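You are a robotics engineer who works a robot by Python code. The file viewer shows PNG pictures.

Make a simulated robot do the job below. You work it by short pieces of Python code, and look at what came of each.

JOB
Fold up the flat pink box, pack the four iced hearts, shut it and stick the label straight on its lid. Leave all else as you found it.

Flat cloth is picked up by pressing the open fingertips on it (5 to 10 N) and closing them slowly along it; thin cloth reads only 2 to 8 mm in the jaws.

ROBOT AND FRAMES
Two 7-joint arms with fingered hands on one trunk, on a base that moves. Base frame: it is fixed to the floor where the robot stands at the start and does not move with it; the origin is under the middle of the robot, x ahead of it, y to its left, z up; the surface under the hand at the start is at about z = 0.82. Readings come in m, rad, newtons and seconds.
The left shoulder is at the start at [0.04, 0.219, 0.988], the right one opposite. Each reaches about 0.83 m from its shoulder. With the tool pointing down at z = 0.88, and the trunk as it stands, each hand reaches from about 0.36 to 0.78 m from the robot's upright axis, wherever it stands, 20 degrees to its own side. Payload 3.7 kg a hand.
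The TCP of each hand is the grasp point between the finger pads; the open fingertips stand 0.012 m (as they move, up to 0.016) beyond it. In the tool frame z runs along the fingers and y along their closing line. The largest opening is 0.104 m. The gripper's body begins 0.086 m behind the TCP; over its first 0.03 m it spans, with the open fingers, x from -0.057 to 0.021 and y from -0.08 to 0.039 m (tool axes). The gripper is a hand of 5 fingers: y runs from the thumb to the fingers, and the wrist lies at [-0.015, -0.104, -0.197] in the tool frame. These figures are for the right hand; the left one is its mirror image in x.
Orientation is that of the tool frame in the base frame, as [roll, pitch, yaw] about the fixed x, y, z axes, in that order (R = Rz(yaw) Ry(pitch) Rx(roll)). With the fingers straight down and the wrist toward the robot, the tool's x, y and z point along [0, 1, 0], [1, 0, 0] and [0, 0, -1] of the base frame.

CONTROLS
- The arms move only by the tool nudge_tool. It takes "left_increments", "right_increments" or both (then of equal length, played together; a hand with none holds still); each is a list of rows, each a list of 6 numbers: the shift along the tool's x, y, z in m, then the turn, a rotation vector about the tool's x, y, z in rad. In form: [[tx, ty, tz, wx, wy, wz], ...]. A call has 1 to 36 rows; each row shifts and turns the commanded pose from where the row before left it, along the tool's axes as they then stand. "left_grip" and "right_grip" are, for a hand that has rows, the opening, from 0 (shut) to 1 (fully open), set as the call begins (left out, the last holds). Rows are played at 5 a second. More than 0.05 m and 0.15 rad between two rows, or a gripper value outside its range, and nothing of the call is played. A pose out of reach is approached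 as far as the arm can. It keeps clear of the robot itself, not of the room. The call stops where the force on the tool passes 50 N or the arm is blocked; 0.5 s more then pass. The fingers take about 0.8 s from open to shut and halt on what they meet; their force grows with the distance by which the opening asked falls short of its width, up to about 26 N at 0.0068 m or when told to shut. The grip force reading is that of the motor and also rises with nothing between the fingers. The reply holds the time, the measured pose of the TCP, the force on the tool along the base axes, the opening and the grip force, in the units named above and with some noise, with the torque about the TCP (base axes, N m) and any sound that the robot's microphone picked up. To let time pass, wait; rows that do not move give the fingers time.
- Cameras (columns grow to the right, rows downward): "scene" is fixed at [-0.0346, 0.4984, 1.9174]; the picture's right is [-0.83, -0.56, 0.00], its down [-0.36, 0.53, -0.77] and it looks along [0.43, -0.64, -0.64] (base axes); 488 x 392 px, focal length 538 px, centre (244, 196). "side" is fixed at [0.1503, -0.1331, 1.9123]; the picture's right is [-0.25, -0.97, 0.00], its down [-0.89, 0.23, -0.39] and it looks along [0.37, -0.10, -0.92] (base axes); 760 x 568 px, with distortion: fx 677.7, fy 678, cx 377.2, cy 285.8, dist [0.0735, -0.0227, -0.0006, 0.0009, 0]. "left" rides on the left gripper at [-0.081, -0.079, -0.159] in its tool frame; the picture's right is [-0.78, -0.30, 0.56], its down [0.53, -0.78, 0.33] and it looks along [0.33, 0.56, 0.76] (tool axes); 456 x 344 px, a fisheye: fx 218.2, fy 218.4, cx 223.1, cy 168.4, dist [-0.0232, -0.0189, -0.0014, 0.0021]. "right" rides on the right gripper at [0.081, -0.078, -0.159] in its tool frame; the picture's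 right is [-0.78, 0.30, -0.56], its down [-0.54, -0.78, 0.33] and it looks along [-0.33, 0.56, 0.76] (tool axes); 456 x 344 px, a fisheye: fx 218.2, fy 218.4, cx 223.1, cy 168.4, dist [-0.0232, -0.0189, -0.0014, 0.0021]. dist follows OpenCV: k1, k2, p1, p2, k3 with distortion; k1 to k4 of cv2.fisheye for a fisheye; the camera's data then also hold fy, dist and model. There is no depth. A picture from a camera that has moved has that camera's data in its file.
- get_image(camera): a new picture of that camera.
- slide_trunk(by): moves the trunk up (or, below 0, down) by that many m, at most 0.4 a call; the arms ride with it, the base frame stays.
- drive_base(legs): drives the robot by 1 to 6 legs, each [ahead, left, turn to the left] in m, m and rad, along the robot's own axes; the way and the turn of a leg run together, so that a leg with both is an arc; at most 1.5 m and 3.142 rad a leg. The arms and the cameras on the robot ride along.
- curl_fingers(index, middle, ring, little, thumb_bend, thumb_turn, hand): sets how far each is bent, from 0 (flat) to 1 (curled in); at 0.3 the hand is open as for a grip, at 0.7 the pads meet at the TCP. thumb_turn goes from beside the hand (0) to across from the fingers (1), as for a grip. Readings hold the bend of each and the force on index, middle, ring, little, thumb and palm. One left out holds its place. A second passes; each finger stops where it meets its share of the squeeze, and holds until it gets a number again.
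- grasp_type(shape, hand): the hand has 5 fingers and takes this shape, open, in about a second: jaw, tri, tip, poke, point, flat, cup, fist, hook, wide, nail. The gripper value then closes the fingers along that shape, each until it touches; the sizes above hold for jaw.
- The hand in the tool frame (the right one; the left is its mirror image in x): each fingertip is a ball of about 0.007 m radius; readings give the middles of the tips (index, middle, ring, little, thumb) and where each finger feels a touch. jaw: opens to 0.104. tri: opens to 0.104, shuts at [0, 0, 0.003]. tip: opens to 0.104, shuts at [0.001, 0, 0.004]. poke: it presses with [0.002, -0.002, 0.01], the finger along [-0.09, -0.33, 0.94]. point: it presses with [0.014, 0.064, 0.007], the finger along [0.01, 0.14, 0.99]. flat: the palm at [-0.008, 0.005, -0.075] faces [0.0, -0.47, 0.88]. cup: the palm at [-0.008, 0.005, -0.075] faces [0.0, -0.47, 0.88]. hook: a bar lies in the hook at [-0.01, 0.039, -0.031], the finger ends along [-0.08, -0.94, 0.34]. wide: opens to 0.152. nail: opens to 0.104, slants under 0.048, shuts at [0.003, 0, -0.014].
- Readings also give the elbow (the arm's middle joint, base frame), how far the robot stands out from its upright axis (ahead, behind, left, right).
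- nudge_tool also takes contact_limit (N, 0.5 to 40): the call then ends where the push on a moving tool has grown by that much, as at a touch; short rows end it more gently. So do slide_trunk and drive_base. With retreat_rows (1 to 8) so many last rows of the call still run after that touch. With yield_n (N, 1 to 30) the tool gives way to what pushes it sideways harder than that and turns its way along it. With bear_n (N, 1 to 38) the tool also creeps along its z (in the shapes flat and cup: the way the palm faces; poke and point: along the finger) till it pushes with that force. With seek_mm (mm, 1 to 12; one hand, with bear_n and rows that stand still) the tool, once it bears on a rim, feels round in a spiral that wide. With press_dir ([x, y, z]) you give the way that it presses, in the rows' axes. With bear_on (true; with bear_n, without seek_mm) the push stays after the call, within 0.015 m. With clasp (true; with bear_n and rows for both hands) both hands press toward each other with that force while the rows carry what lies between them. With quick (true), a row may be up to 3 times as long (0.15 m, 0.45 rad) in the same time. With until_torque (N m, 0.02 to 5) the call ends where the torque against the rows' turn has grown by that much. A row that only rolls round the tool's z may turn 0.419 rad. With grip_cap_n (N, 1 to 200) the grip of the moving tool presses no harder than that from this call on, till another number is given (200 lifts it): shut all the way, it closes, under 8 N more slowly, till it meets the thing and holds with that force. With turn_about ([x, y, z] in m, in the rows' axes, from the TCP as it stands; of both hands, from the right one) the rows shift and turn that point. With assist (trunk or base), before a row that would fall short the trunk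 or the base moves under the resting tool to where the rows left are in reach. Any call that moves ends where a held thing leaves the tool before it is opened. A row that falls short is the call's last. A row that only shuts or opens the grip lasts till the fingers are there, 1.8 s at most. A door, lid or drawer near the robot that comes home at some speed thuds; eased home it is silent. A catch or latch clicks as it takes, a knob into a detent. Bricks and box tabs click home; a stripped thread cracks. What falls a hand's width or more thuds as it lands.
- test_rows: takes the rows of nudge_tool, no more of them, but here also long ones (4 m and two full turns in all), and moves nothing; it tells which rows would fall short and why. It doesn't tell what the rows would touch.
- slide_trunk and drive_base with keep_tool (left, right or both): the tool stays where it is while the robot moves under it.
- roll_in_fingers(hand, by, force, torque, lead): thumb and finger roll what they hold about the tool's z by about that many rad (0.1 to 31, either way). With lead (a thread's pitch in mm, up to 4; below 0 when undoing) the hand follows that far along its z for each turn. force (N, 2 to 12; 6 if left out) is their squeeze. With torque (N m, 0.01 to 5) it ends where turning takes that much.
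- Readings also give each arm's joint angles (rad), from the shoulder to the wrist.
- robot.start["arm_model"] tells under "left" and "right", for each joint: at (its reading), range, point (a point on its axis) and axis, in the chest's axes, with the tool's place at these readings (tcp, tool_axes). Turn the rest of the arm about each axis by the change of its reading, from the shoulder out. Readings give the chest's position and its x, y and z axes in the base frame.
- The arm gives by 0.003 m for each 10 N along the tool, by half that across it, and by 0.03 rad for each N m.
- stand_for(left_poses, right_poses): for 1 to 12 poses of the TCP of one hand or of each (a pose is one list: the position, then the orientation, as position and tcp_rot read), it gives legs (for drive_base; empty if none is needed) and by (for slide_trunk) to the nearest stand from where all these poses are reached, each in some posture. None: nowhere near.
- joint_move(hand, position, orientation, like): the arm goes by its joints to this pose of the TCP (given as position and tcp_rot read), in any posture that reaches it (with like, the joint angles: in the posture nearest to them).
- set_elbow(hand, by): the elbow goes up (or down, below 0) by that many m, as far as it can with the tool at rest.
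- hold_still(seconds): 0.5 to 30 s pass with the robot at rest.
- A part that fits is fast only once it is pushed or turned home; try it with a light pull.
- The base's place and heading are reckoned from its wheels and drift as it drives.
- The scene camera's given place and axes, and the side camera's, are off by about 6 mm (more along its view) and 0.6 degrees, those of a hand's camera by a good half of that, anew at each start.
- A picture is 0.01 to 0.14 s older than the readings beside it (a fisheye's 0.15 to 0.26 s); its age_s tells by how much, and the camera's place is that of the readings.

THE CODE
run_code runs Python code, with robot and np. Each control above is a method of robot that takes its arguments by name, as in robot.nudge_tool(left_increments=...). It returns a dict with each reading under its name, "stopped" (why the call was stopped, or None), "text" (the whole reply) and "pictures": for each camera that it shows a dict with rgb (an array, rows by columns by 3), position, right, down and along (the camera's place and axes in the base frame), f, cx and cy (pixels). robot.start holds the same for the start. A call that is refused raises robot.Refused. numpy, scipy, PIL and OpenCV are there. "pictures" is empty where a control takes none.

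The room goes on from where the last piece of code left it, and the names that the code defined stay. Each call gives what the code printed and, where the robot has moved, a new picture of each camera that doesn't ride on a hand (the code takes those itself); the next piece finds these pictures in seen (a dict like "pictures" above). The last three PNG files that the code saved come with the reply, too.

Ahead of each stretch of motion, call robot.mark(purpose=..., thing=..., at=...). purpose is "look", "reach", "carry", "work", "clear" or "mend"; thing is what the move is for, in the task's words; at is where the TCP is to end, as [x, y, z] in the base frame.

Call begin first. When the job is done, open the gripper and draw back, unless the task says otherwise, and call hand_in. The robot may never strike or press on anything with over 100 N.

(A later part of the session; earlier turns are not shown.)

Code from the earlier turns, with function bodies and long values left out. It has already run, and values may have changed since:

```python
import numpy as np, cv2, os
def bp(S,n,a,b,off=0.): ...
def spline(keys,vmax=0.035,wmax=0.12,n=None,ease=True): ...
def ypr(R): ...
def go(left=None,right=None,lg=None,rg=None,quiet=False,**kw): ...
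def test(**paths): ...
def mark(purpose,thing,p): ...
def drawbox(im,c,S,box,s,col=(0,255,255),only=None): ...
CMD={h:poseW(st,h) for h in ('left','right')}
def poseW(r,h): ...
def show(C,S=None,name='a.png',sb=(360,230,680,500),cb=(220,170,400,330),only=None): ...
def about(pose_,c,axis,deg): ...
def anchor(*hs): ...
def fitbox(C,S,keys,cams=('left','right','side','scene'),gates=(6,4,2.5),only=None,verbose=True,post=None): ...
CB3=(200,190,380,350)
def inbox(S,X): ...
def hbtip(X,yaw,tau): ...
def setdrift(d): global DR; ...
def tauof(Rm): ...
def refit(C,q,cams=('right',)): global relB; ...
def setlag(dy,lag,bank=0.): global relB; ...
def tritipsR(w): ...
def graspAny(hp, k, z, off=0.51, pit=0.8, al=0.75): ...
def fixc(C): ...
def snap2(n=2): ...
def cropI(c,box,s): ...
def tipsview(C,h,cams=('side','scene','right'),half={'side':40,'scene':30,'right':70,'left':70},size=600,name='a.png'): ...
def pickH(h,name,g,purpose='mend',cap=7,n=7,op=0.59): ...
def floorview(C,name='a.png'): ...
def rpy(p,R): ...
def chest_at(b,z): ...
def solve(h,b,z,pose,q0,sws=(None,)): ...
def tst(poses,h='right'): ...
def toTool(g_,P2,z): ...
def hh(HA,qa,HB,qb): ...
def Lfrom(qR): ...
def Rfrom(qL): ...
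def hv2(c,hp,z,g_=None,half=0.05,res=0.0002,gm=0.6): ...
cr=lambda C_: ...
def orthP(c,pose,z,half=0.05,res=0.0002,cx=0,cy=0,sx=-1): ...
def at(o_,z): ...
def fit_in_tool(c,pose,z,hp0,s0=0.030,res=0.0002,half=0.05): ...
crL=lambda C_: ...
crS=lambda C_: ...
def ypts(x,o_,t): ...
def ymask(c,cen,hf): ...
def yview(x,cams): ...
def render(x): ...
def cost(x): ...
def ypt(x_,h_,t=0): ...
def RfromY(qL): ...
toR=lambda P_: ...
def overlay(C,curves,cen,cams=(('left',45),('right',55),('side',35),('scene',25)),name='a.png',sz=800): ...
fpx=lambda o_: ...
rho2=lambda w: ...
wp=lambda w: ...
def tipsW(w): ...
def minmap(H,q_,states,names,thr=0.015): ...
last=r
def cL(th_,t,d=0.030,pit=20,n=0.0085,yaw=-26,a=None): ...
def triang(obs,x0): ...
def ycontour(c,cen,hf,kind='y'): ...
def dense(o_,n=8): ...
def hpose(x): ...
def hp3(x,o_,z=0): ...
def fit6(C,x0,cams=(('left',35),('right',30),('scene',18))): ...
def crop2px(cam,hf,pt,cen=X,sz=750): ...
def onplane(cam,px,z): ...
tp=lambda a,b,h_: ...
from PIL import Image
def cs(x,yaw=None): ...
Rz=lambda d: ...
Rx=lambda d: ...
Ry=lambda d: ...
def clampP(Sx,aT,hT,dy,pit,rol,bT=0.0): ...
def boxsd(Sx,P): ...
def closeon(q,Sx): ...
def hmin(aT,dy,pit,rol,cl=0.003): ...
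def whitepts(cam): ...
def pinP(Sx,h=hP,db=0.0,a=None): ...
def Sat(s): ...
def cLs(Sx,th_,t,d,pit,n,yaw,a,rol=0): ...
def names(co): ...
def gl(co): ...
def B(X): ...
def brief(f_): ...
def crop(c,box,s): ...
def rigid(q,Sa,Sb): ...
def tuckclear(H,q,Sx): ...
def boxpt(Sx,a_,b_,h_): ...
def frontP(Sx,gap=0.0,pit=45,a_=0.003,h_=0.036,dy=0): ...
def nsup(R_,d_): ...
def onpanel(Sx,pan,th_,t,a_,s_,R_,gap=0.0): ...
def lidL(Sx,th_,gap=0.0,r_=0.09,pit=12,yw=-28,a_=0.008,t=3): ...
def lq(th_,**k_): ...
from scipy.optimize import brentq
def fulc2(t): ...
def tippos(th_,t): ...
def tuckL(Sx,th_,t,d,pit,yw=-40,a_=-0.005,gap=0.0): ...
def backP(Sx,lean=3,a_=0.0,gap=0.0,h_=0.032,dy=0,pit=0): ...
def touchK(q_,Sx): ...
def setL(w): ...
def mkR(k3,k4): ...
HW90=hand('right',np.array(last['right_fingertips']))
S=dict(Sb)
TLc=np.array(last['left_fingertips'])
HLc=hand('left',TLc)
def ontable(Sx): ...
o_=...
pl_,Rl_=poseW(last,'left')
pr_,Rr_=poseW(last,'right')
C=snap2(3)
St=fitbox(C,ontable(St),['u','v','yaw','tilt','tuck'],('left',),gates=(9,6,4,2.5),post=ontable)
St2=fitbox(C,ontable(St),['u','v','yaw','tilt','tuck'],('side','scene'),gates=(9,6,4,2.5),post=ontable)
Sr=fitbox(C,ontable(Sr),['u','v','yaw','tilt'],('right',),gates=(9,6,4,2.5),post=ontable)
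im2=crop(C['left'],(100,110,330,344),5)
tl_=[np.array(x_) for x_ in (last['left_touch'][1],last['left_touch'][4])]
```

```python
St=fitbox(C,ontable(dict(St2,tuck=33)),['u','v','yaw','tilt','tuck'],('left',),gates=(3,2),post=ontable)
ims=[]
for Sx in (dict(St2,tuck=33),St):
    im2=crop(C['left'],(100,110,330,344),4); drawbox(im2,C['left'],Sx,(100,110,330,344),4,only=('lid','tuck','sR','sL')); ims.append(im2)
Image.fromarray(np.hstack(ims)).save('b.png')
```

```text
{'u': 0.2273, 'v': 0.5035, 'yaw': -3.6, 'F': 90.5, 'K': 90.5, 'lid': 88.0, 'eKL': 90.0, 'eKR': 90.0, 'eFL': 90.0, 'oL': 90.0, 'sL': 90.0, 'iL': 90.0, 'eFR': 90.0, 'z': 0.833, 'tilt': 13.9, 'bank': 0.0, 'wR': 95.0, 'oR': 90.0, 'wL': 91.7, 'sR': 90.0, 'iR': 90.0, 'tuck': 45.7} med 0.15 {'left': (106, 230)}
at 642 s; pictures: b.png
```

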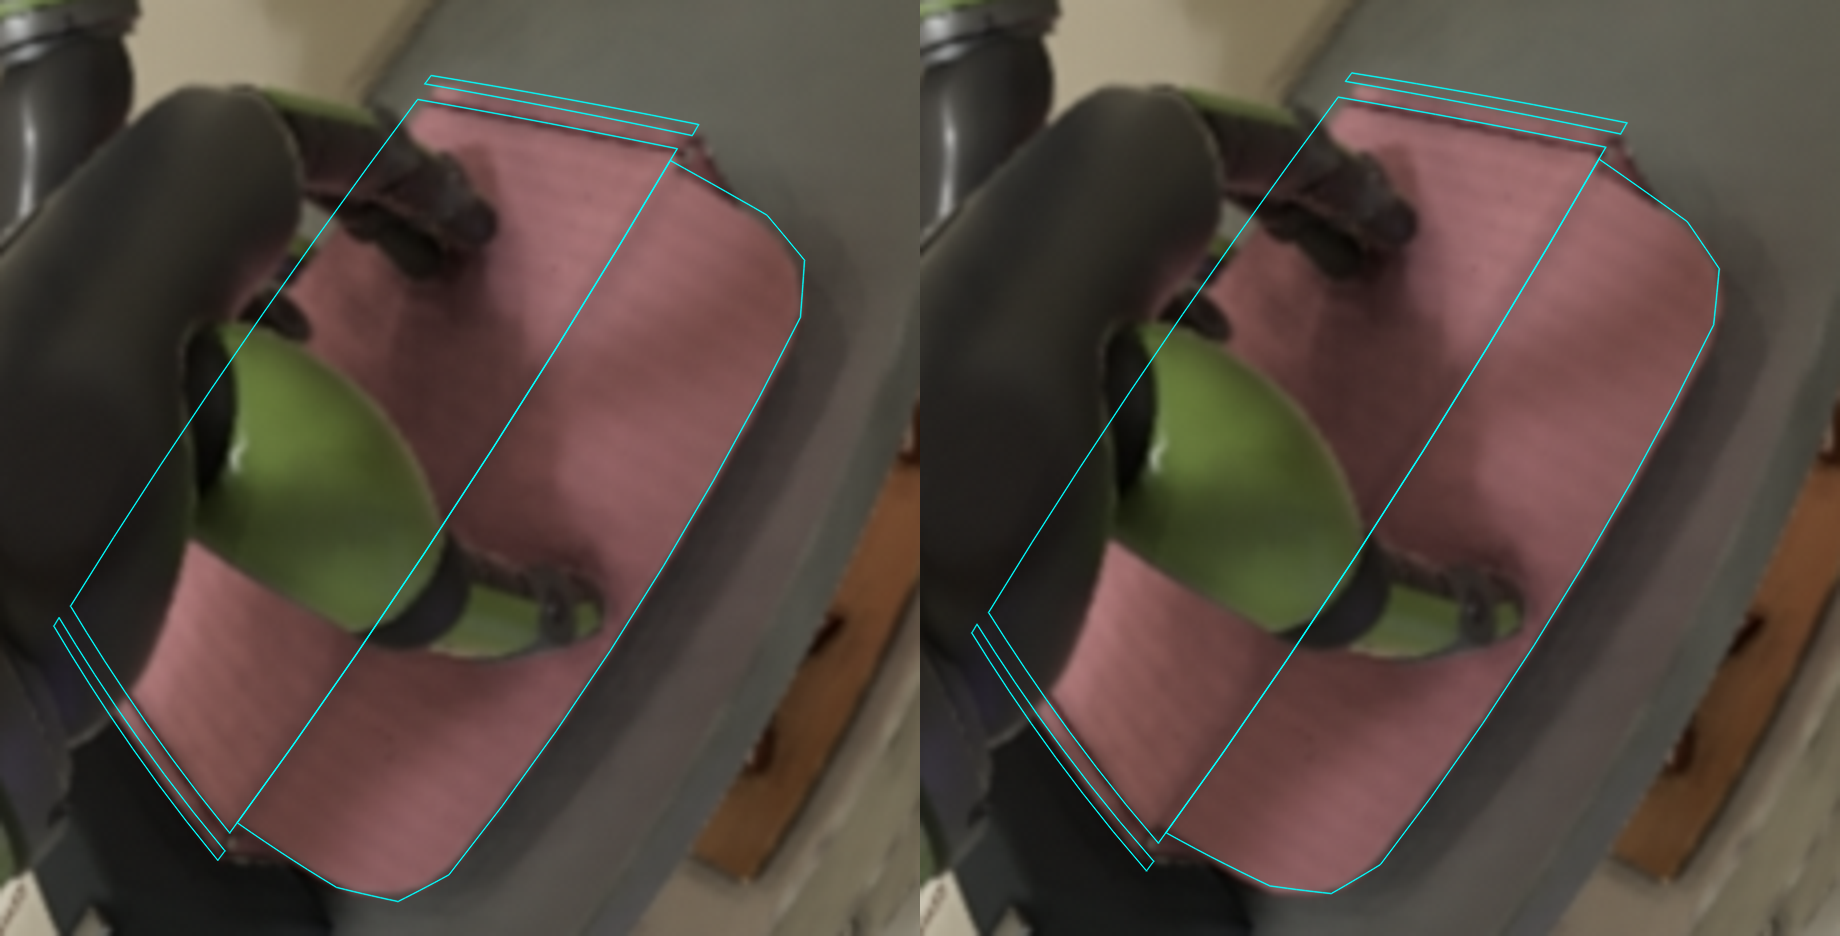

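```python
St=dict(St2,tuck=33)
E=bp(St,'base',0,-0.0515,0)
def Stau(tau,**k_):
    Sx=ontable(dict(St,tilt=tau,**k_)); e_=bp(Sx,'base',0,-0.0515,0); Sx['u']+=E[0]-e_[0]; Sx['v']+=E[1]-e_[1]; return Sx
NM=np.array([0.013,0.0486,0.0121])
def lidoff(Sx,X):
    o_=bp(Sx,'lid',0,0.15,0); n_=bp(Sx,'lid',0,0.15,-1)-o_; return (X-o_)@n_-0.0008
def both(Sx,th_,t,d,yw=-41.5,a_=-0.008,off=0.0):
    f_=lambda pit:(lambda q_:lidoff(dict(Sx,lid=th_),q_[0]+q_[1]@NM)-off)(tuckL(Sx,th_,t,d,pit,yw,a_))
    pit=brentq(f_,-10,45); return tuckL(Sx,th_,t,d,pit,yw,a_),pit
anchor('left','right')
for t_,d_ in ((33,0.035),(35,0.035),(35,0.037),(33,0.037)):
    q_,pit_=both(St,88,t_,d_); print(t_,d_,round(pit_,1),inbox(St,q_[0]+q_[1]@TLc[4]).round(4))
print('meas',inbox(St,pl_+Rl_@TLc[4]).round(4),'cmd',inbox(St,CMD['left'][0]+CMD['left'][1]@TLc[4]).round(4),np.round(ypr(CMD['left'][1]),1), lidoff(St,CMD['left'][0]+CMD['left'][1]@NM))
for tau in (13,9,5,0):
    q_,pit_=both(Stau(tau),88,33-3*(1-tau/13),0.035); print(tau,q_[0].round(4),round(pit_,1))
print(Stau(0))
```

```text
33 0.035 22.7 [-0.008  -0.0824  0.0405]
35 0.035 23.4 [-0.008  -0.082   0.0393]
35 0.037 24.1 [-0.008  -0.0837  0.0382]
33 0.037 23.3 [-0.008  -0.0842  0.0395]
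meas [-0.0076 -0.0788  0.0423] cmd [-0.0074 -0.0786  0.0404] [-45.7  21.1   0.1] -0.002663430137859654
13 [0.2436 0.4481 0.8748] 22.7
9 [0.2447 0.4511 0.8751] 18.9
5 [0.2457 0.4543 0.8752] 15.2
0 [0.2467 0.4584 0.8751] 10.6
{'u': np.float64(0.2275966701477528), 'v': np.float64(0.5076163969301606), 'yaw': -4.2, 'F': 90.5, 'K': 90.5, 'lid': 88.0, 'eKL': 90.0, 'eKR': 90.0, 'eFL': 90.0, 'oL': 90.0, 'sL': 90.0, 'iL': 90.0, 'eFR': 90.0, 'z': np.float64(0.8206), 'tilt': 0, 'bank': 0.0, 'wR': 95.0, 'oR': 90.0, 'wL': 91.7, 'sR': 90.0, 'iR': 90.0, 'tuck': 33}
at 642 s; pictures: none, as the robot has not moved
```

```python
q_,pit_=both(St,88,37,0.0315,off=-0.0027); print(np.round(1000*(q_[0]-CMD['left'][0]),1),pit_)
kL=[CMD['left']]+[both(Stau(tau),88,t_,0.0315,off=-0.0027)[0] for tau,t_ in ((9,35.5),(4.5,34.5),(0,34))]
pL=spline(kL,n=7)
S0=Stau(0)
bh=bp(S0,'base',0,1,0)-bp(S0,'base',0,0,0); ah=bp(S0,'base',1,0,0)-bp(S0,'base',0,0,0)
qr=CMD['right']; tipc=qr[0]+qr[1]@np.array([0.003,0,0.0036])
qr1=about(qr,tipc,ah,1.8); 
qr1=(qr1[0]+bh*0.0062+[0,0,0.0125],qr1[1])
pR=spline([qr,(0.5*(qr[0]+qr1[0])+bh*0.002,qr1[1]),qr1],n=6)+[qr1]
print(np.round(ypr(qr1[1]),1),[inbox(S0,qr1[0]+qr1[1]@np.array(t_)).round(4).tolist() for t_ in np.array(last['right_fingertips'])[[0,4]]])
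print([float(hh(HW90,a_,HLc,b_)[0]) for a_,b_ in zip(pR,pL)]); tx=test(left=pL,right=pR)
```

```text
[-0.6 -0.1 -0.2] 21.217816276057004
[82.6  0.  -0. ] [[-0.0683, 0.0613, 0.0501], [0.0367, 0.0611, 0.0521]]
[47.4, 46.1, 44.6, 42.9, 40.9, 38.6, 37.5]
test: every row is in reach
left fingertips at the last pose, as now bent (base frame): [[0.404, -0.401, 0.877], [0.42, -0.392, 0.877], [0.402, -0.329, 0.927], [0.41, -0.322, 0.933], [0.365, -0.315, 0.862]]
right fingertips at the last pose, as now bent (base frame): [[0.514, -0.302, 0.872], [0.529, -0.309, 0.872], [0.546, -0.314, 0.876], [0.559, -0.32, 0.893], [0.481, -0.402, 0.873]]
at 642 s; pictures: scene, side
```

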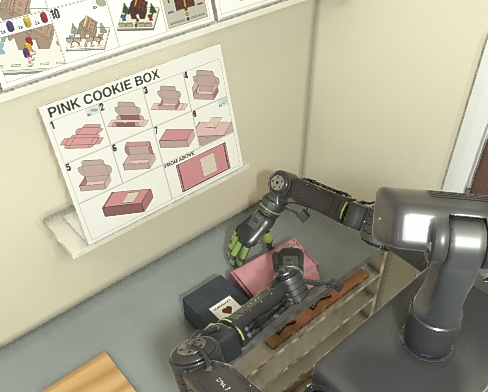

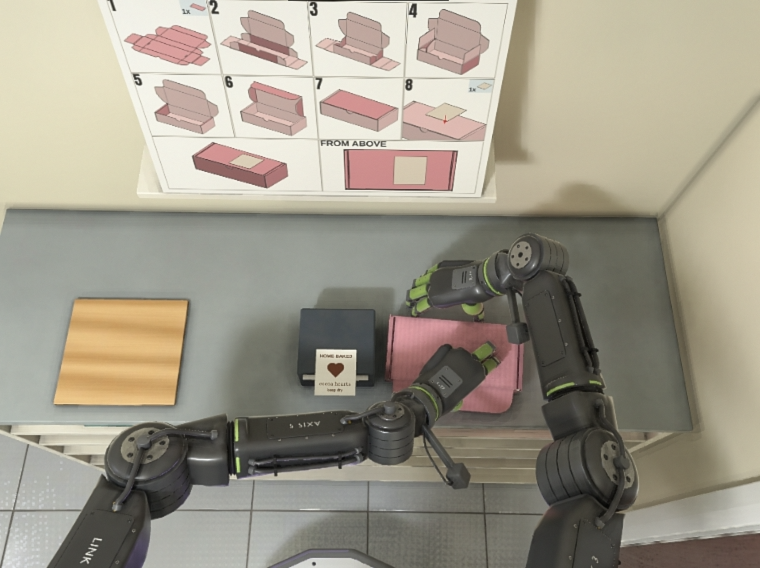

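```python
mark('mend','pink box, lay it flat again',pL[-1][0])
r=go(left=pL,right=pR,contact_limit=10)
print(last['left_finger forces'],last['right_finger forces'])
C=snap2(3)
S1=fitbox(C,dict(S0,lid=87.6,tuck=33,tilt=1.0),['u','v','yaw','tilt','tuck'],('side','scene'),gates=(6,4,2.5),post=ontable)
Sr=fitbox(C,dict(S1,v=S1['v']+0.004),['u','v','yaw','tilt'],('right',),gates=(6,4,2.5),post=ontable)
Sl=fitbox(C,dict(S1),['u','v','yaw'],('left',),gates=(3,2))
show(C,S1,'a.png',(330,240,650,510),CB3)
pl_,Rl_=poseW(last,'left'); pr_,Rr_=poseW(last,'right')
print([None if x_ is None else inbox(S1,pl_+Rl_@np.array(x_)).round(4).tolist() for x_ in last['left_touch']])
print([inbox(Sr,pr_+Rr_@np.array(t_)).round(4).tolist() for t_ in np.array(last['right_fingertips'])[[0,4]]])
```

```text
t=643.8 stopped=None
  left p [0.2474 0.4628 0.8771] ypr [-45.6   9.6   0.1] dcmd [0.2 0.5 3.7] F [-0.6 -2.3  6.7] w 0.0798 ff [0.0, 4.6, 0.0, 0.0, 2.5, 0.0] elb [-0.143  0.3    1.1  ] m0.21 sw74
  right p [0.217  0.5707 0.8752] ypr [82.9  0.1 -0.2] dcmd [-0.  -2.5 -0.1] F [-0.1  3.   0.6] w 0.088 ff [1.2, 0.0, 0.0, 0.1, 0.4, 0.0] elb [0.341 0.284 1.104] m0.63 sw59
  > left_touch: [-, [0.008, 0.0437, 0.0105], -, -, [0.0038, -0.0514, 0.0115]] | right_touch: [[0.0108, 0.05, 0.0046], -, -, -, [0.0072, -0.0437, 0.0051]] | left joints allow a turn about the tool's z of: [0.349, -0.524] | right joints allow a turn about the tool's z of: [1.92, -0.175] | stops so far: 1
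[0.0, 4.6, 0.0, 0.0, 2.5, 0.0] [1.2, 0.0, 0.0, 0.1, 0.4, 0.0]
{'u': 0.228, 'v': 0.5092, 'yaw': -3.4, 'F': 90.5, 'K': 90.5, 'lid': 87.6, 'eKL': 90.0, 'eKR': 90.0, 'eFL': 90.0, 'oL': 90.0, 'sL': 90.0, 'iL': 90.0, 'eFR': 90.0, 'z': 0.8237, 'tilt': 3.4, 'bank': 0.0, 'wR': 95.0, 'oR': 90.0, 'wL': 91.7, 'sR': 90.0, 'iR': 90.0, 'tuck': 27.1} med 0.21 {'side': (238, 2884), 'scene': (129, 1294)}
{'u': 0.2303, 'v': 0.5117, 'yaw': -4.2, 'F': 90.5, 'K': 90.5, 'lid': 87.6, 'eKL': 90.0, 'eKR': 90.0, 'eFL': 90.0, 'oL': 90.0, 'sL': 90.0, 'iL': 90.0, 'eFR': 90.0, 'z': 0.821, 'tilt': 0.5, 'bank': 0.0, 'wR': 95.0, 'oR': 90.0, 'wL': 91.7, 'sR': 90.0, 'iR': 90.0, 'tuck': 27.1} med 0.1 {'right': (347, 482)}
{'u': 0.2282, 'v': 0.5106, 'yaw': -4.6, 'F': 90.5, 'K': 90.5, 'lid': 87.6, 'eKL': 90.0, 'eKR': 90.0, 'eFL': 90.0, 'oL': 90.0, 'sL': 90.0, 'iL': 90.0, 'eFR': 90.0, 'z': 0.8237, 'tilt': 3.4, 'bank': 0.0, 'wR': 95.0, 'oR': 90.0, 'wL': 91.7, 'sR': 90.0, 'iR': 90.0, 'tuck': 27.1} med 0.16 {'left': (227, 320)}
[None, [0.0463, -0.0036, 0.0506], None, None, [-0.0134, -0.0767, 0.0381]]
[[-0.0669, 0.0561, 0.0491], [0.027, 0.0567, 0.0486]]
at 644 s; pictures: scene, side, a.png
```

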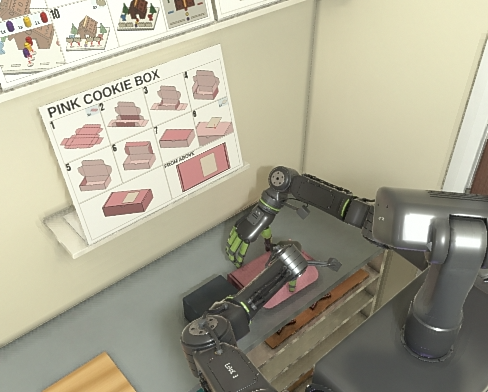

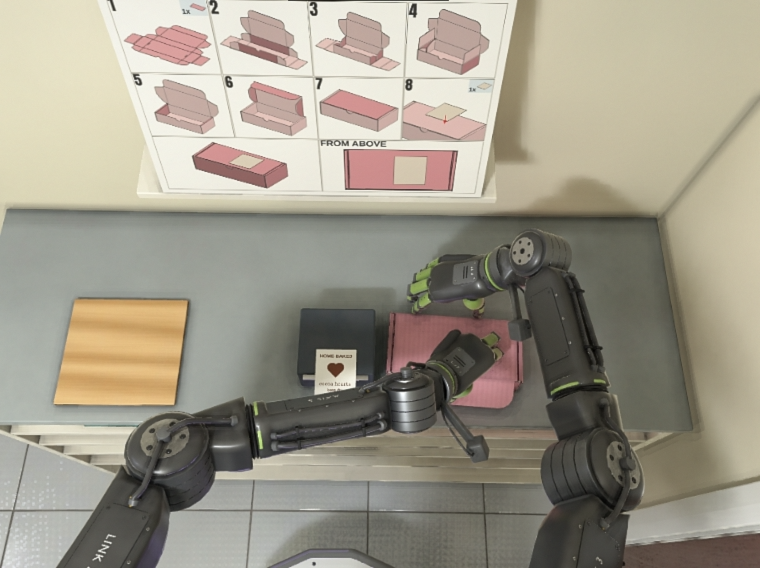

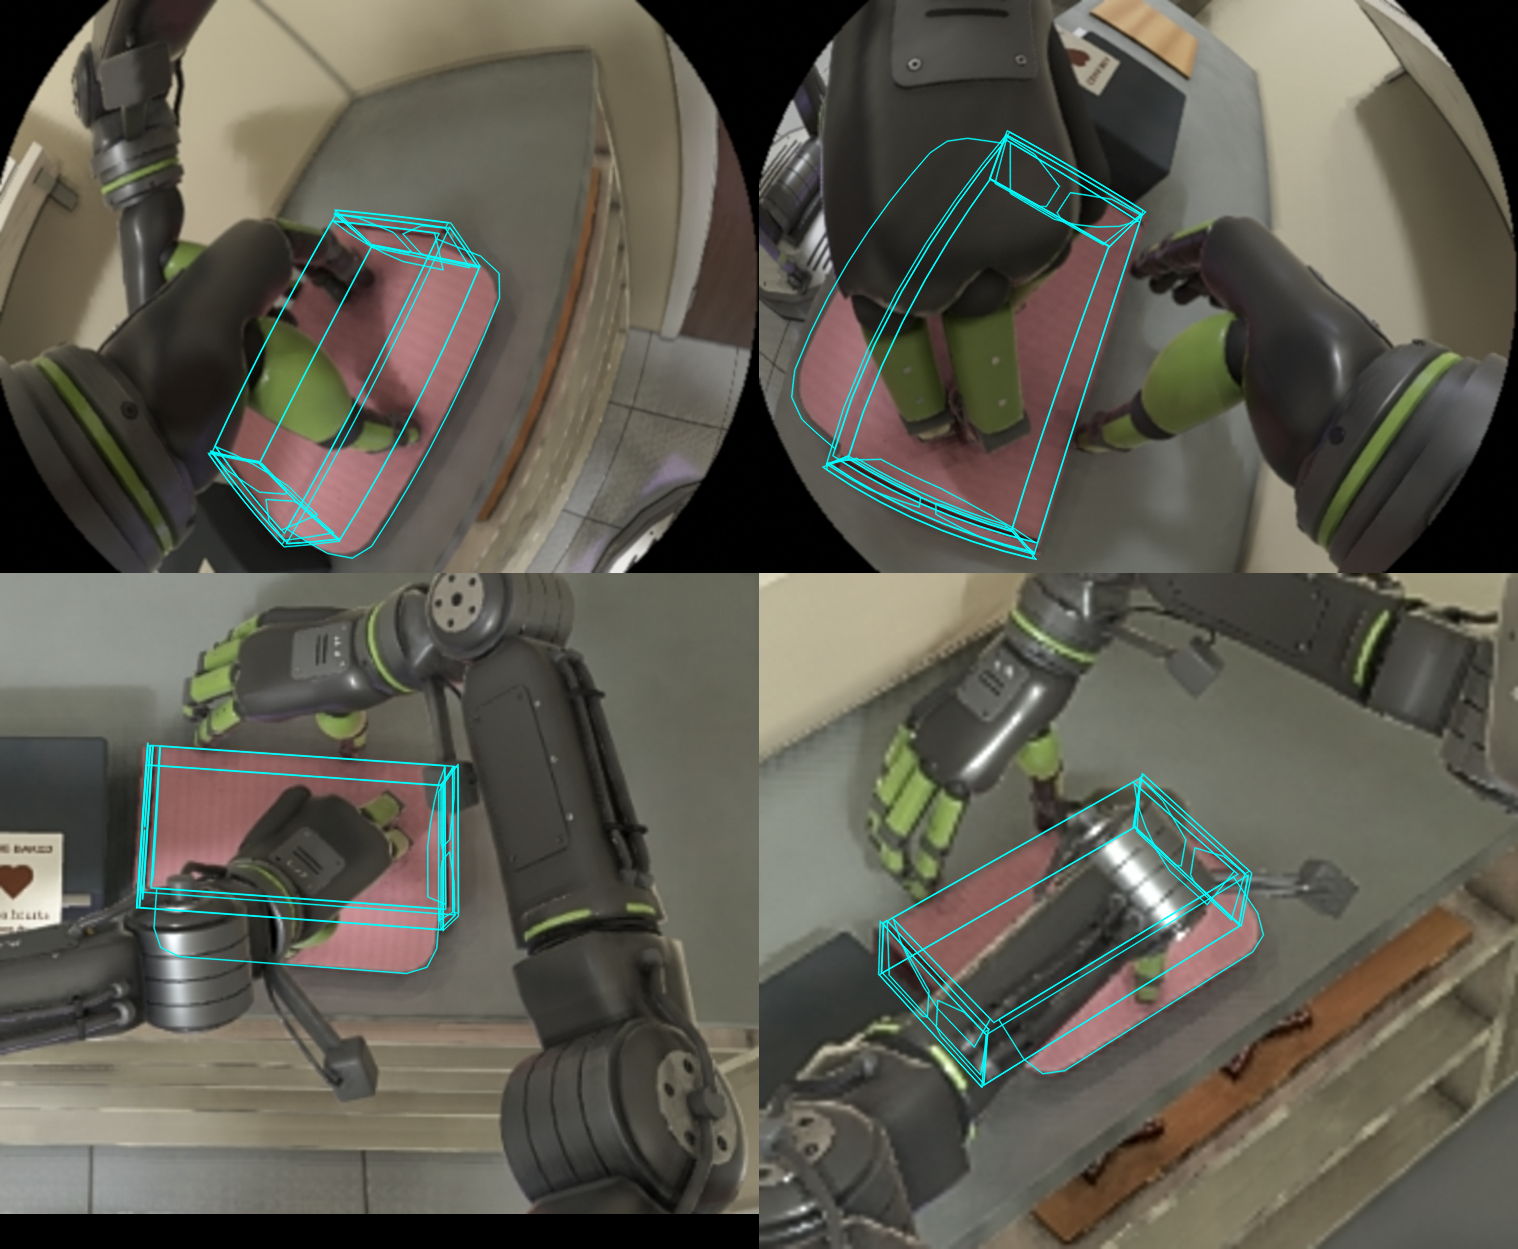

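```python
print(last['right_fingertips'])
Sw=ontable(dict(S1,u=0.228,v=0.5100,yaw=-4.2,tilt=1.0))
TLc=np.array(last['left_fingertips']); 
print(TLc)
anchor('left')
q_,pit_=both(Sw,87.6,33,0.032,off=-0.002); print('model-cmd',np.round(1000*(q_[0]-CMD['left'][0]),1),round(pit_,1),np.round(ypr(CMD['left'][1]),1))
sq=[(87.0,44,0.033,-0.002),(86.0,54,0.033,-0.001),(84.8,62,0.033,0.0),(83.3,68,0.0325,0.002)]
kL=[CMD['left']]+[both(Sw,a_,b_,c_,off=o_)[0] for a_,b_,c_,o_ in sq]
print([round(ypr(q_[1])[1],1) for q_ in kL],[inbox(Sw,q_[0]+q_[1]@TLc[4]).round(4).tolist() for q_ in kL])
pL=spline(kL,0.0035,0.04); print(len(pL))
mark('work','fold the tuck flap of the lid',pL[-1][0])
r=go(left=pL,contact_limit=10)
print(last['left_finger forces'],last['right_finger forces'])
C=snap2(3)
S1=fitbox(C,dict(Sw,lid=83.5,tuck=65),['u','v','yaw','tilt','tuck','lid'],('side','scene'),gates=(6,4,2.5),post=ontable)
Sr=fitbox(C,dict(S1,v=S1['v']+0.003),['u','v','yaw','tilt','lid'],('right',),gates=(6,4,2.5),post=ontable)
show(C,S1,'a.png',(330,240,650,510),CB3)
pl_,Rl_=poseW(last,'left'); pr_,Rr_=poseW(last,'right')
print([None if x_ is None else inbox(Sw,pl_+Rl_@np.array(x_)).round(4).tolist() for x_ in last['left_touch']])
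Image.fromarray(crop(C['left'],(100,110,330,344),5)).save('b.png')
```

```text
[[0.0047, 0.0492, 0.0047], [-0.0115, 0.0496, 0.0042], [-0.0279, 0.0531, 0.0004], [-0.044, 0.0525, -0.0164], [-0.0006, -0.0446, 0.005]]
[[-0.0102  0.0461  0.0036]
 [ 0.0081  0.0434  0.0029]
 [ 0.0244 -0.007  -0.059 ]
 [ 0.037  -0.0079 -0.0643]
 [-0.0031 -0.0474  0.0035]]
model-cmd [-2.7  1.3 -0.4] 10.0 [-45.7   9.5   0.2]
[np.float64(9.5), np.float64(13.4), np.float64(16.0), np.float64(17.7), np.float64(18.7)] [[-0.0052, -0.0811, 0.0437], [-0.008, -0.0784, 0.0378], [-0.008, -0.0754, 0.035], [-0.008, -0.0727, 0.034], [-0.008, -0.0703, 0.0352]]
6
t=645.5 stopped=None
  left p [0.2449 0.4718 0.8728] ypr [-45.2  18.   -0.1] dcmd [ 0.9 -0.9 -1.2] F [ 1.5 -3.2  1.8] w 0.0791 ff [0.0, 0.0, 0.0, 0.1, 3.0, 0.0] elb [-0.163  0.291  1.076] m0.28 sw70
  right p [0.2174 0.5713 0.875 ] ypr [82.9  0.1 -0.2] dcmd [ 0.3 -1.8 -0.3] F [0.6 2.1 0.6] w 0.0894 ff [1.4, 0.0, 0.1, 0.0, 0.7, 0.0] elb [0.341 0.284 1.104] m0.63 sw59
  > left_touch: [-, -, -, -, [0.0029, -0.0517, 0.0091]] | right_touch: [[0.0107, 0.0521, 0.0043], -, -, -, [0.0068, -0.0512, 0.0039]] | left joints allow a turn about the tool's z of: [0.349, -0.698] | stops so far: 1
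[0.0, 0.0, 0.0, 0.1, 3.0, 0.0] [1.4, 0.0, 0.1, 0.0, 0.7, 0.0]
{'u': 0.2267, 'v': 0.5096, 'yaw': -3.3, 'F': 90.5, 'K': 90.5, 'lid': 82.7, 'eKL': 90.0, 'eKR': 90.0, 'eFL': 90.0, 'oL': 90.0, 'sL': 90.0, 'iL': 90.0, 'eFR': 90.0, 'z': 0.8208, 'tilt': 0.2, 'bank': 0.0, 'wR': 95.0, 'oR': 90.0, 'wL': 91.7, 'sR': 90.0, 'iR': 90.0, 'tuck': 47.4} med 0.15 {'side': (205, 2889), 'scene': (95, 1331)}
{'u': 0.2253, 'v': 0.5129, 'yaw': -4.1, 'F': 90.5, 'K': 90.5, 'lid': 79.5, 'eKL': 90.0, 'eKR': 90.0, 'eFL': 90.0, 'oL': 90.0, 'sL': 90.0, 'iL': 90.0, 'eFR': 90.0, 'z': 0.8216, 'tilt': 1.2, 'bank': 0.0, 'wR': 95.0, 'oR': 90.0, 'wL': 91.7, 'sR': 90.0, 'iR': 90.0, 'tuck': 47.4} med 0.07 {'right': (298, 477)}
[None, None, None, None, [-0.013, -0.0695, 0.0279]]
at 646 s; pictures: scene, side, a.png, b.png
```

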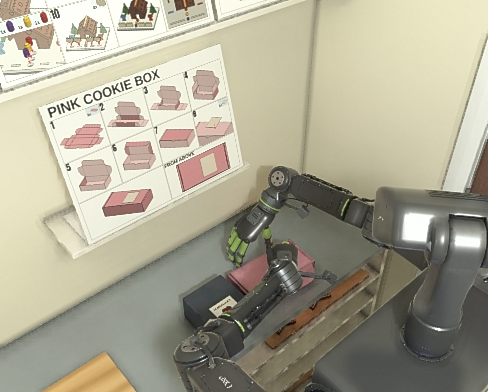

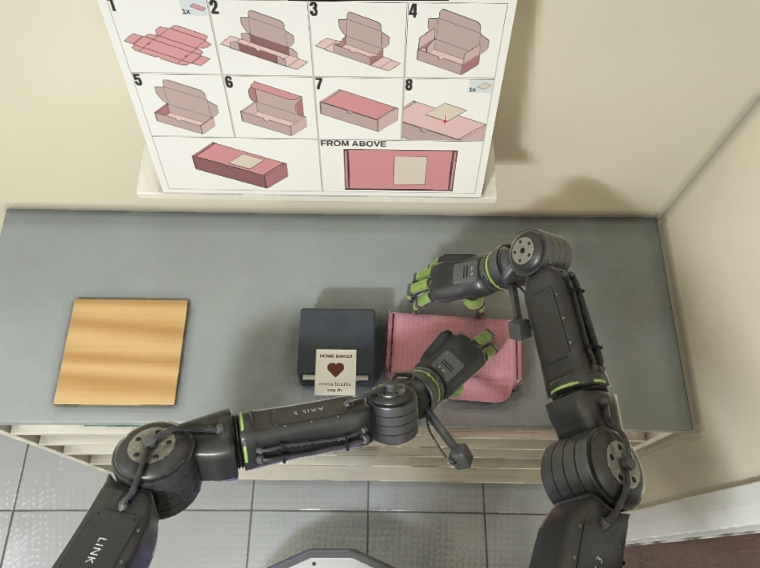

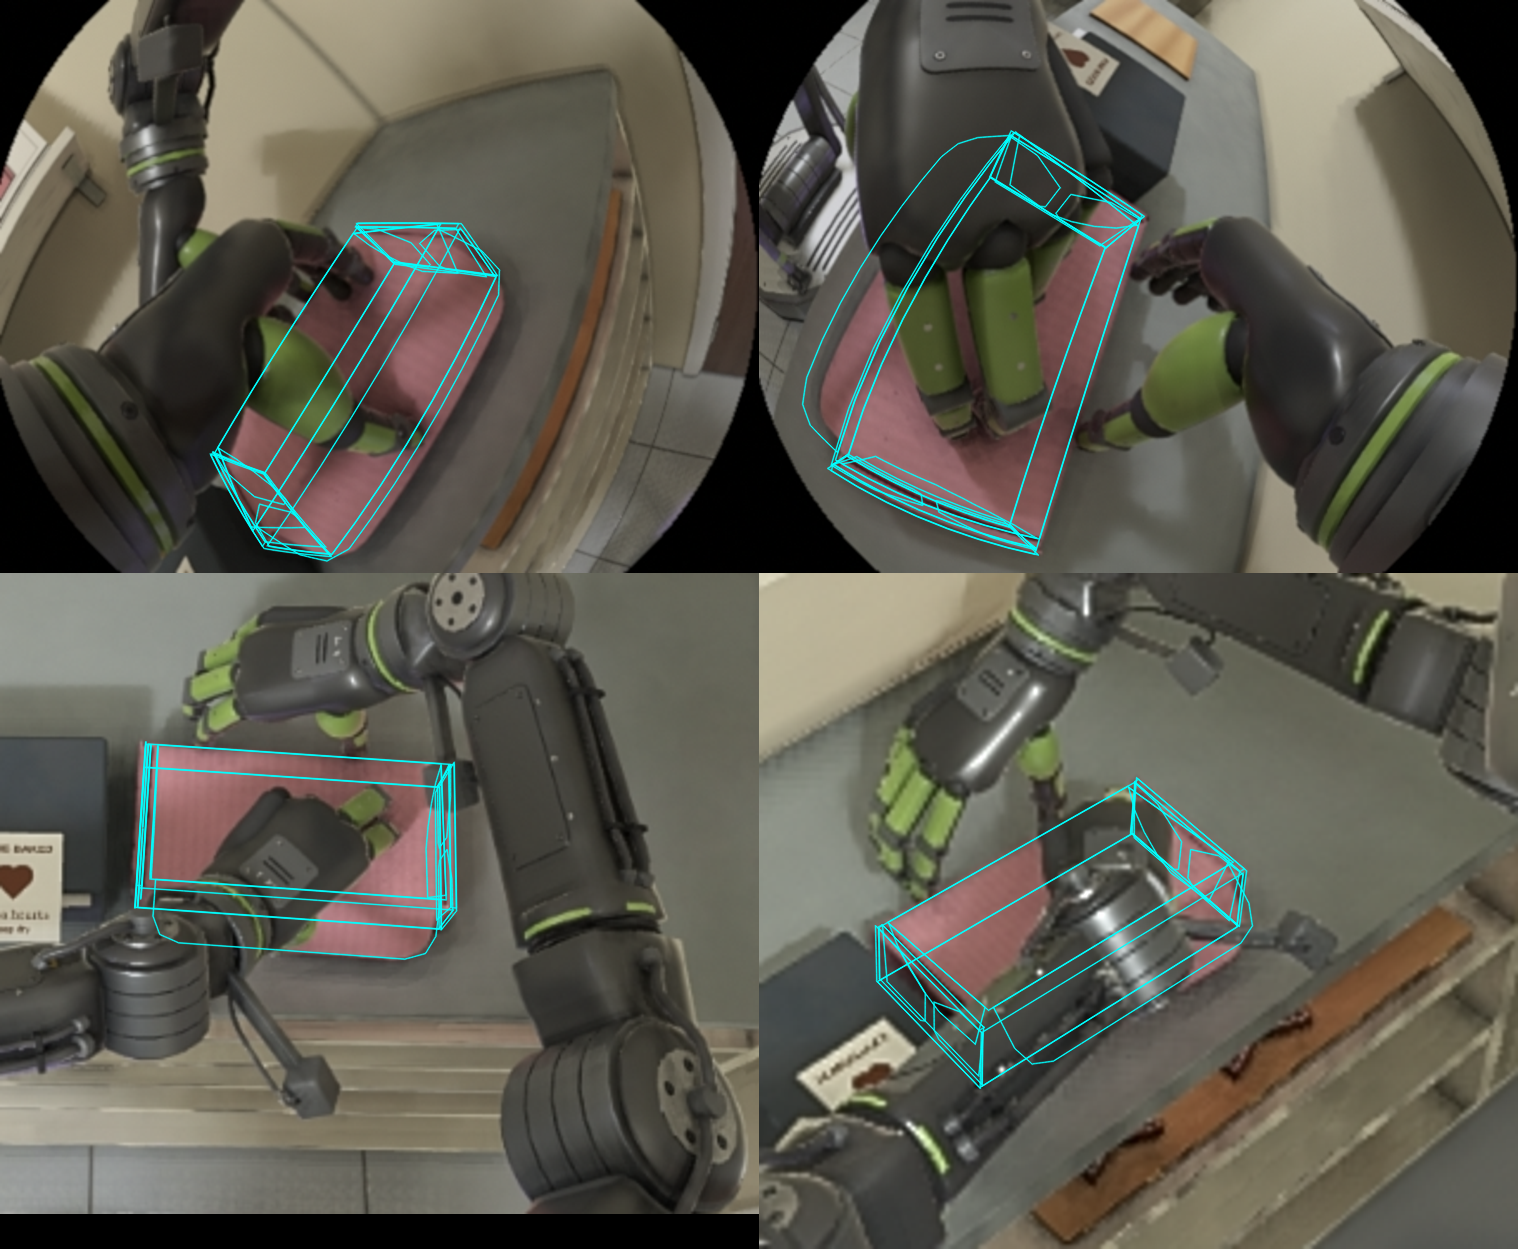

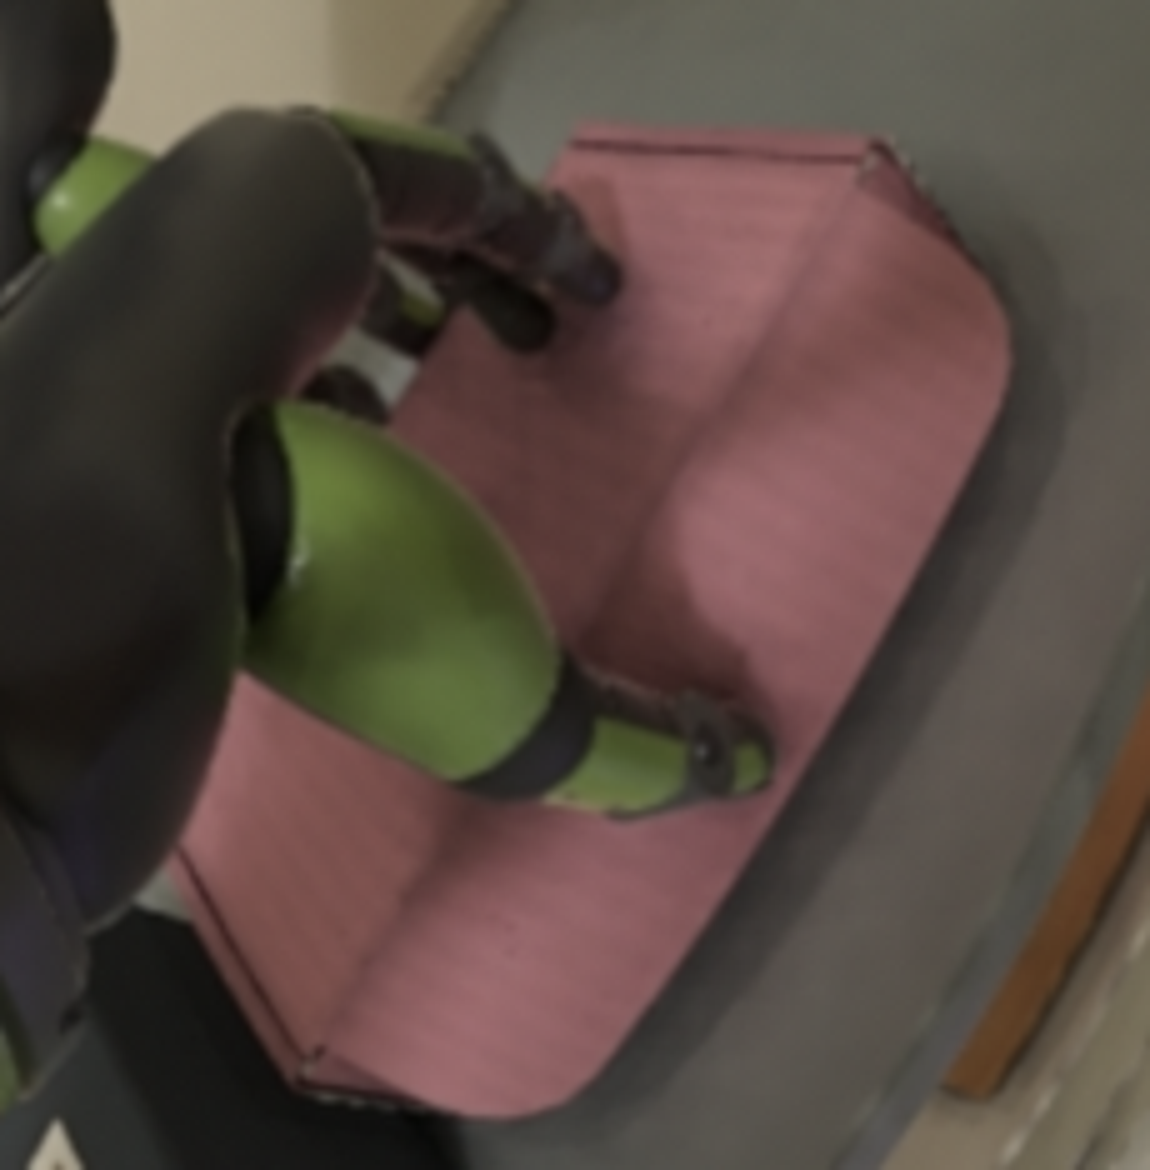

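```python
def onF(Sx):
    Sx=dict(Sx); Sx['lid']=fulc2(Sx['tuck'])[0]; return ontable(Sx)
Sfix={}
for cams,v0 in ((('side','scene'),0.5096),(('right',),0.5125),(('left',),0.5100)):
    for t0 in (54,62):
        o_=fitbox(C,onF(dict(Sw,v=v0,u=0.227,yaw=-3.8,tilt=0,tuck=t0)),['u','v','yaw','tuck'],cams,gates=(4,2.5),post=onF,verbose=False)
        print(cams,t0,{k_:round(float(o_[k_]),4) for k_ in('u','v','yaw','lid','tuck')})
    Sfix[cams[0]]=o_
im1=crop(C['left'],(100,110,330,344),4); drawbox(im1,C['left'],Sfix['left'],(100,110,330,344),4,only=('lid','tuck','sR','sL'))
im2=crop(C['right'],(10,100,240,334),4); drawbox(im2,C['right'],Sfix['right'],(10,100,240,334),4,only=('lid','tuck','sR','sL'))
Image.fromarray(np.hstack([im1,im2])).save('b.png')
print(last['left_fingertips'])
```

```text
('side', 'scene') 54 {'u': 0.2266, 'v': 0.5095, 'yaw': -3.3, 'lid': 86.7, 'tuck': 46.7}
('side', 'scene') 62 {'u': 0.2267, 'v': 0.5095, 'yaw': -3.3, 'lid': 85.9, 'tuck': 53.8}
('right',) 54 {'u': 0.2256, 'v': 0.5128, 'yaw': -4.1, 'lid': 86.0, 'tuck': 53.2}
('right',) 62 {'u': 0.2256, 'v': 0.5128, 'yaw': -4.1, 'lid': 85.9, 'tuck': 54.2}
('left',) 54 {'u': 0.2279, 'v': 0.5086, 'yaw': -3.3, 'lid': 86.2, 'tuck': 51.1}
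('left',) 62 {'u': 0.2279, 'v': 0.5086, 'yaw': -3.4, 'lid': 83.5, 'tuck': 68.1}
[[-0.0091, 0.0476, 0.0043], [0.0079, 0.0473, 0.0034], [0.0251, -0.0071, -0.055], [0.036, -0.0084, -0.0625], [-0.0016, -0.05, 0.0027]]
at 646 s; pictures: b.png
```

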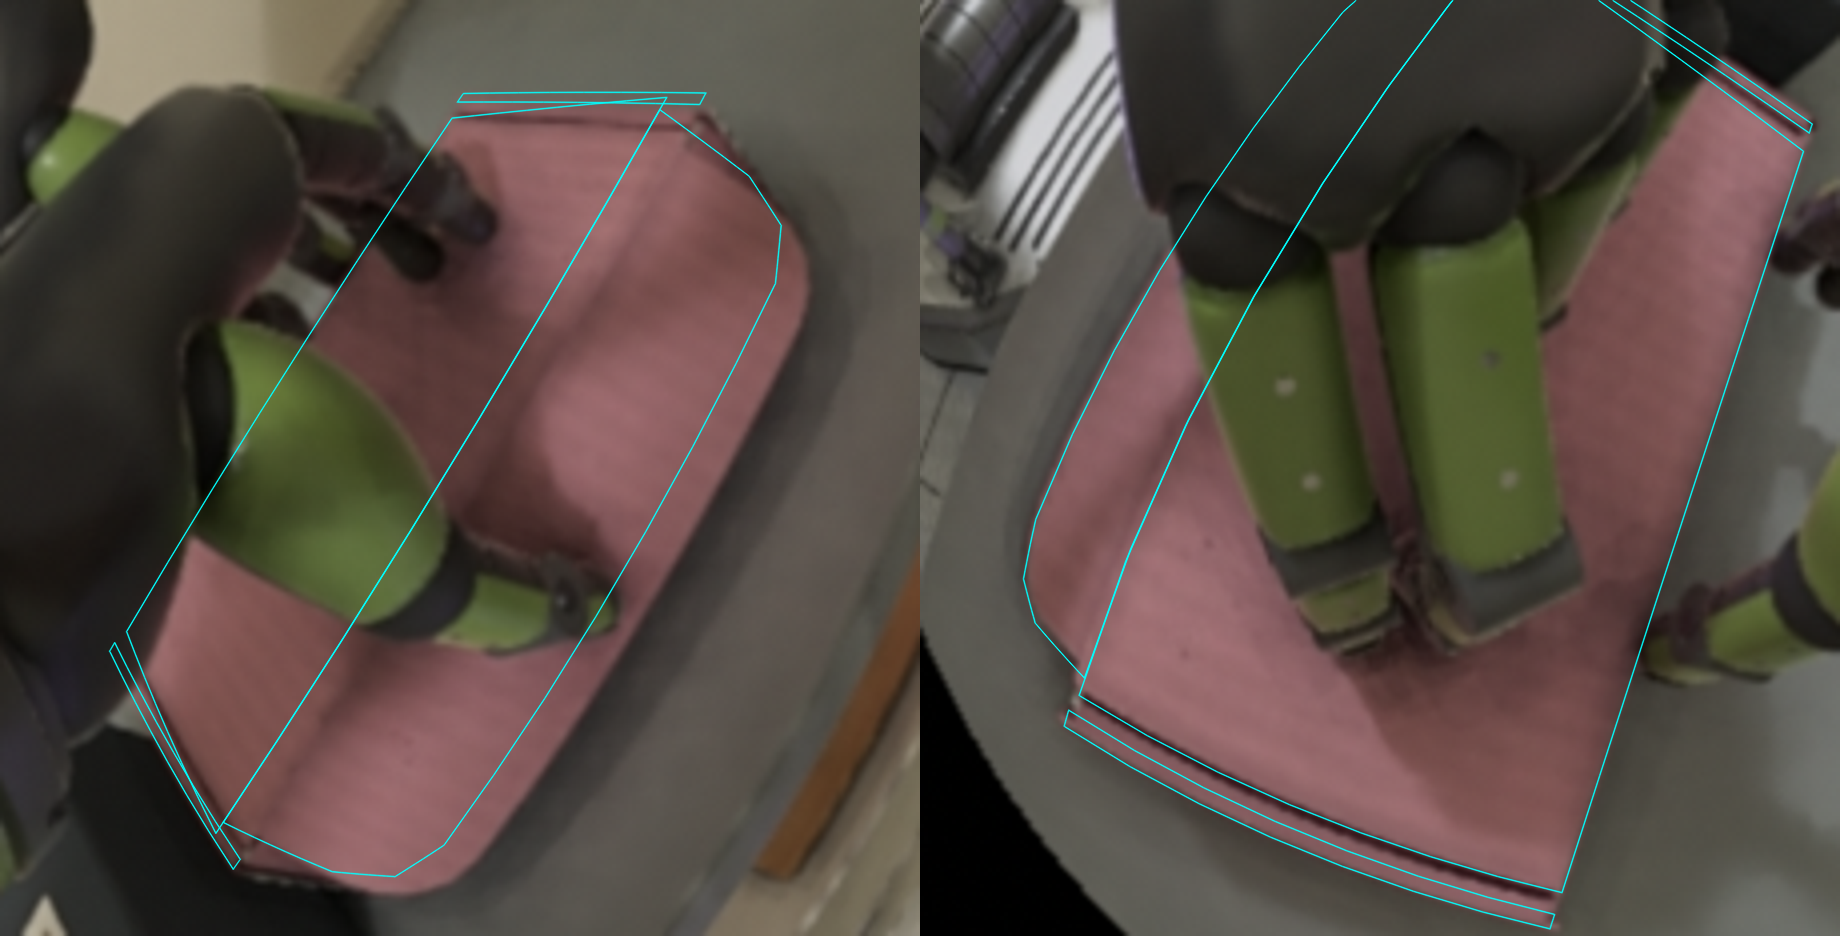

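```python
Sl=dict(Sfix['left'])
for l0,t0 in ((88,50),(90,48),(89,56)):
    o_=fitbox(C,dict(Sl,lid=l0,tuck=t0),['u','v','yaw','tuck','lid'],('left',),gates=(3,2),verbose=False); print({k_:round(float(o_[k_]),4) for k_ in('u','v','yaw','lid','tuck')})
rows=[]
for box_ in ((230,120,320,210),(125,265,215,344)):
    ims=[crop(C['left'],box_,6)[:474]]
    for l0,t0 in ((86,54),(89,50)):
        im1=crop(C['left'],box_,6); drawbox(im1,C['left'],dict(Sl,lid=l0,tuck=t0),box_,6,only=('lid','tuck','sR','sL','F')); ims.append(im1[:474])
    rows.append(np.hstack(ims))
Image.fromarray(np.vstack(rows)).save('b.png')
```

```text
{'u': 0.2279, 'v': 0.5084, 'yaw': -3.1, 'lid': 87.6, 'tuck': 52.9}
{'u': 0.228, 'v': 0.5086, 'yaw': -3.4, 'lid': 88.0, 'tuck': 52.3}
{'u': 0.2279, 'v': 0.5083, 'yaw': -3.1, 'lid': 88.1, 'tuck': 53.6}
at 646 s; pictures: b.png
```

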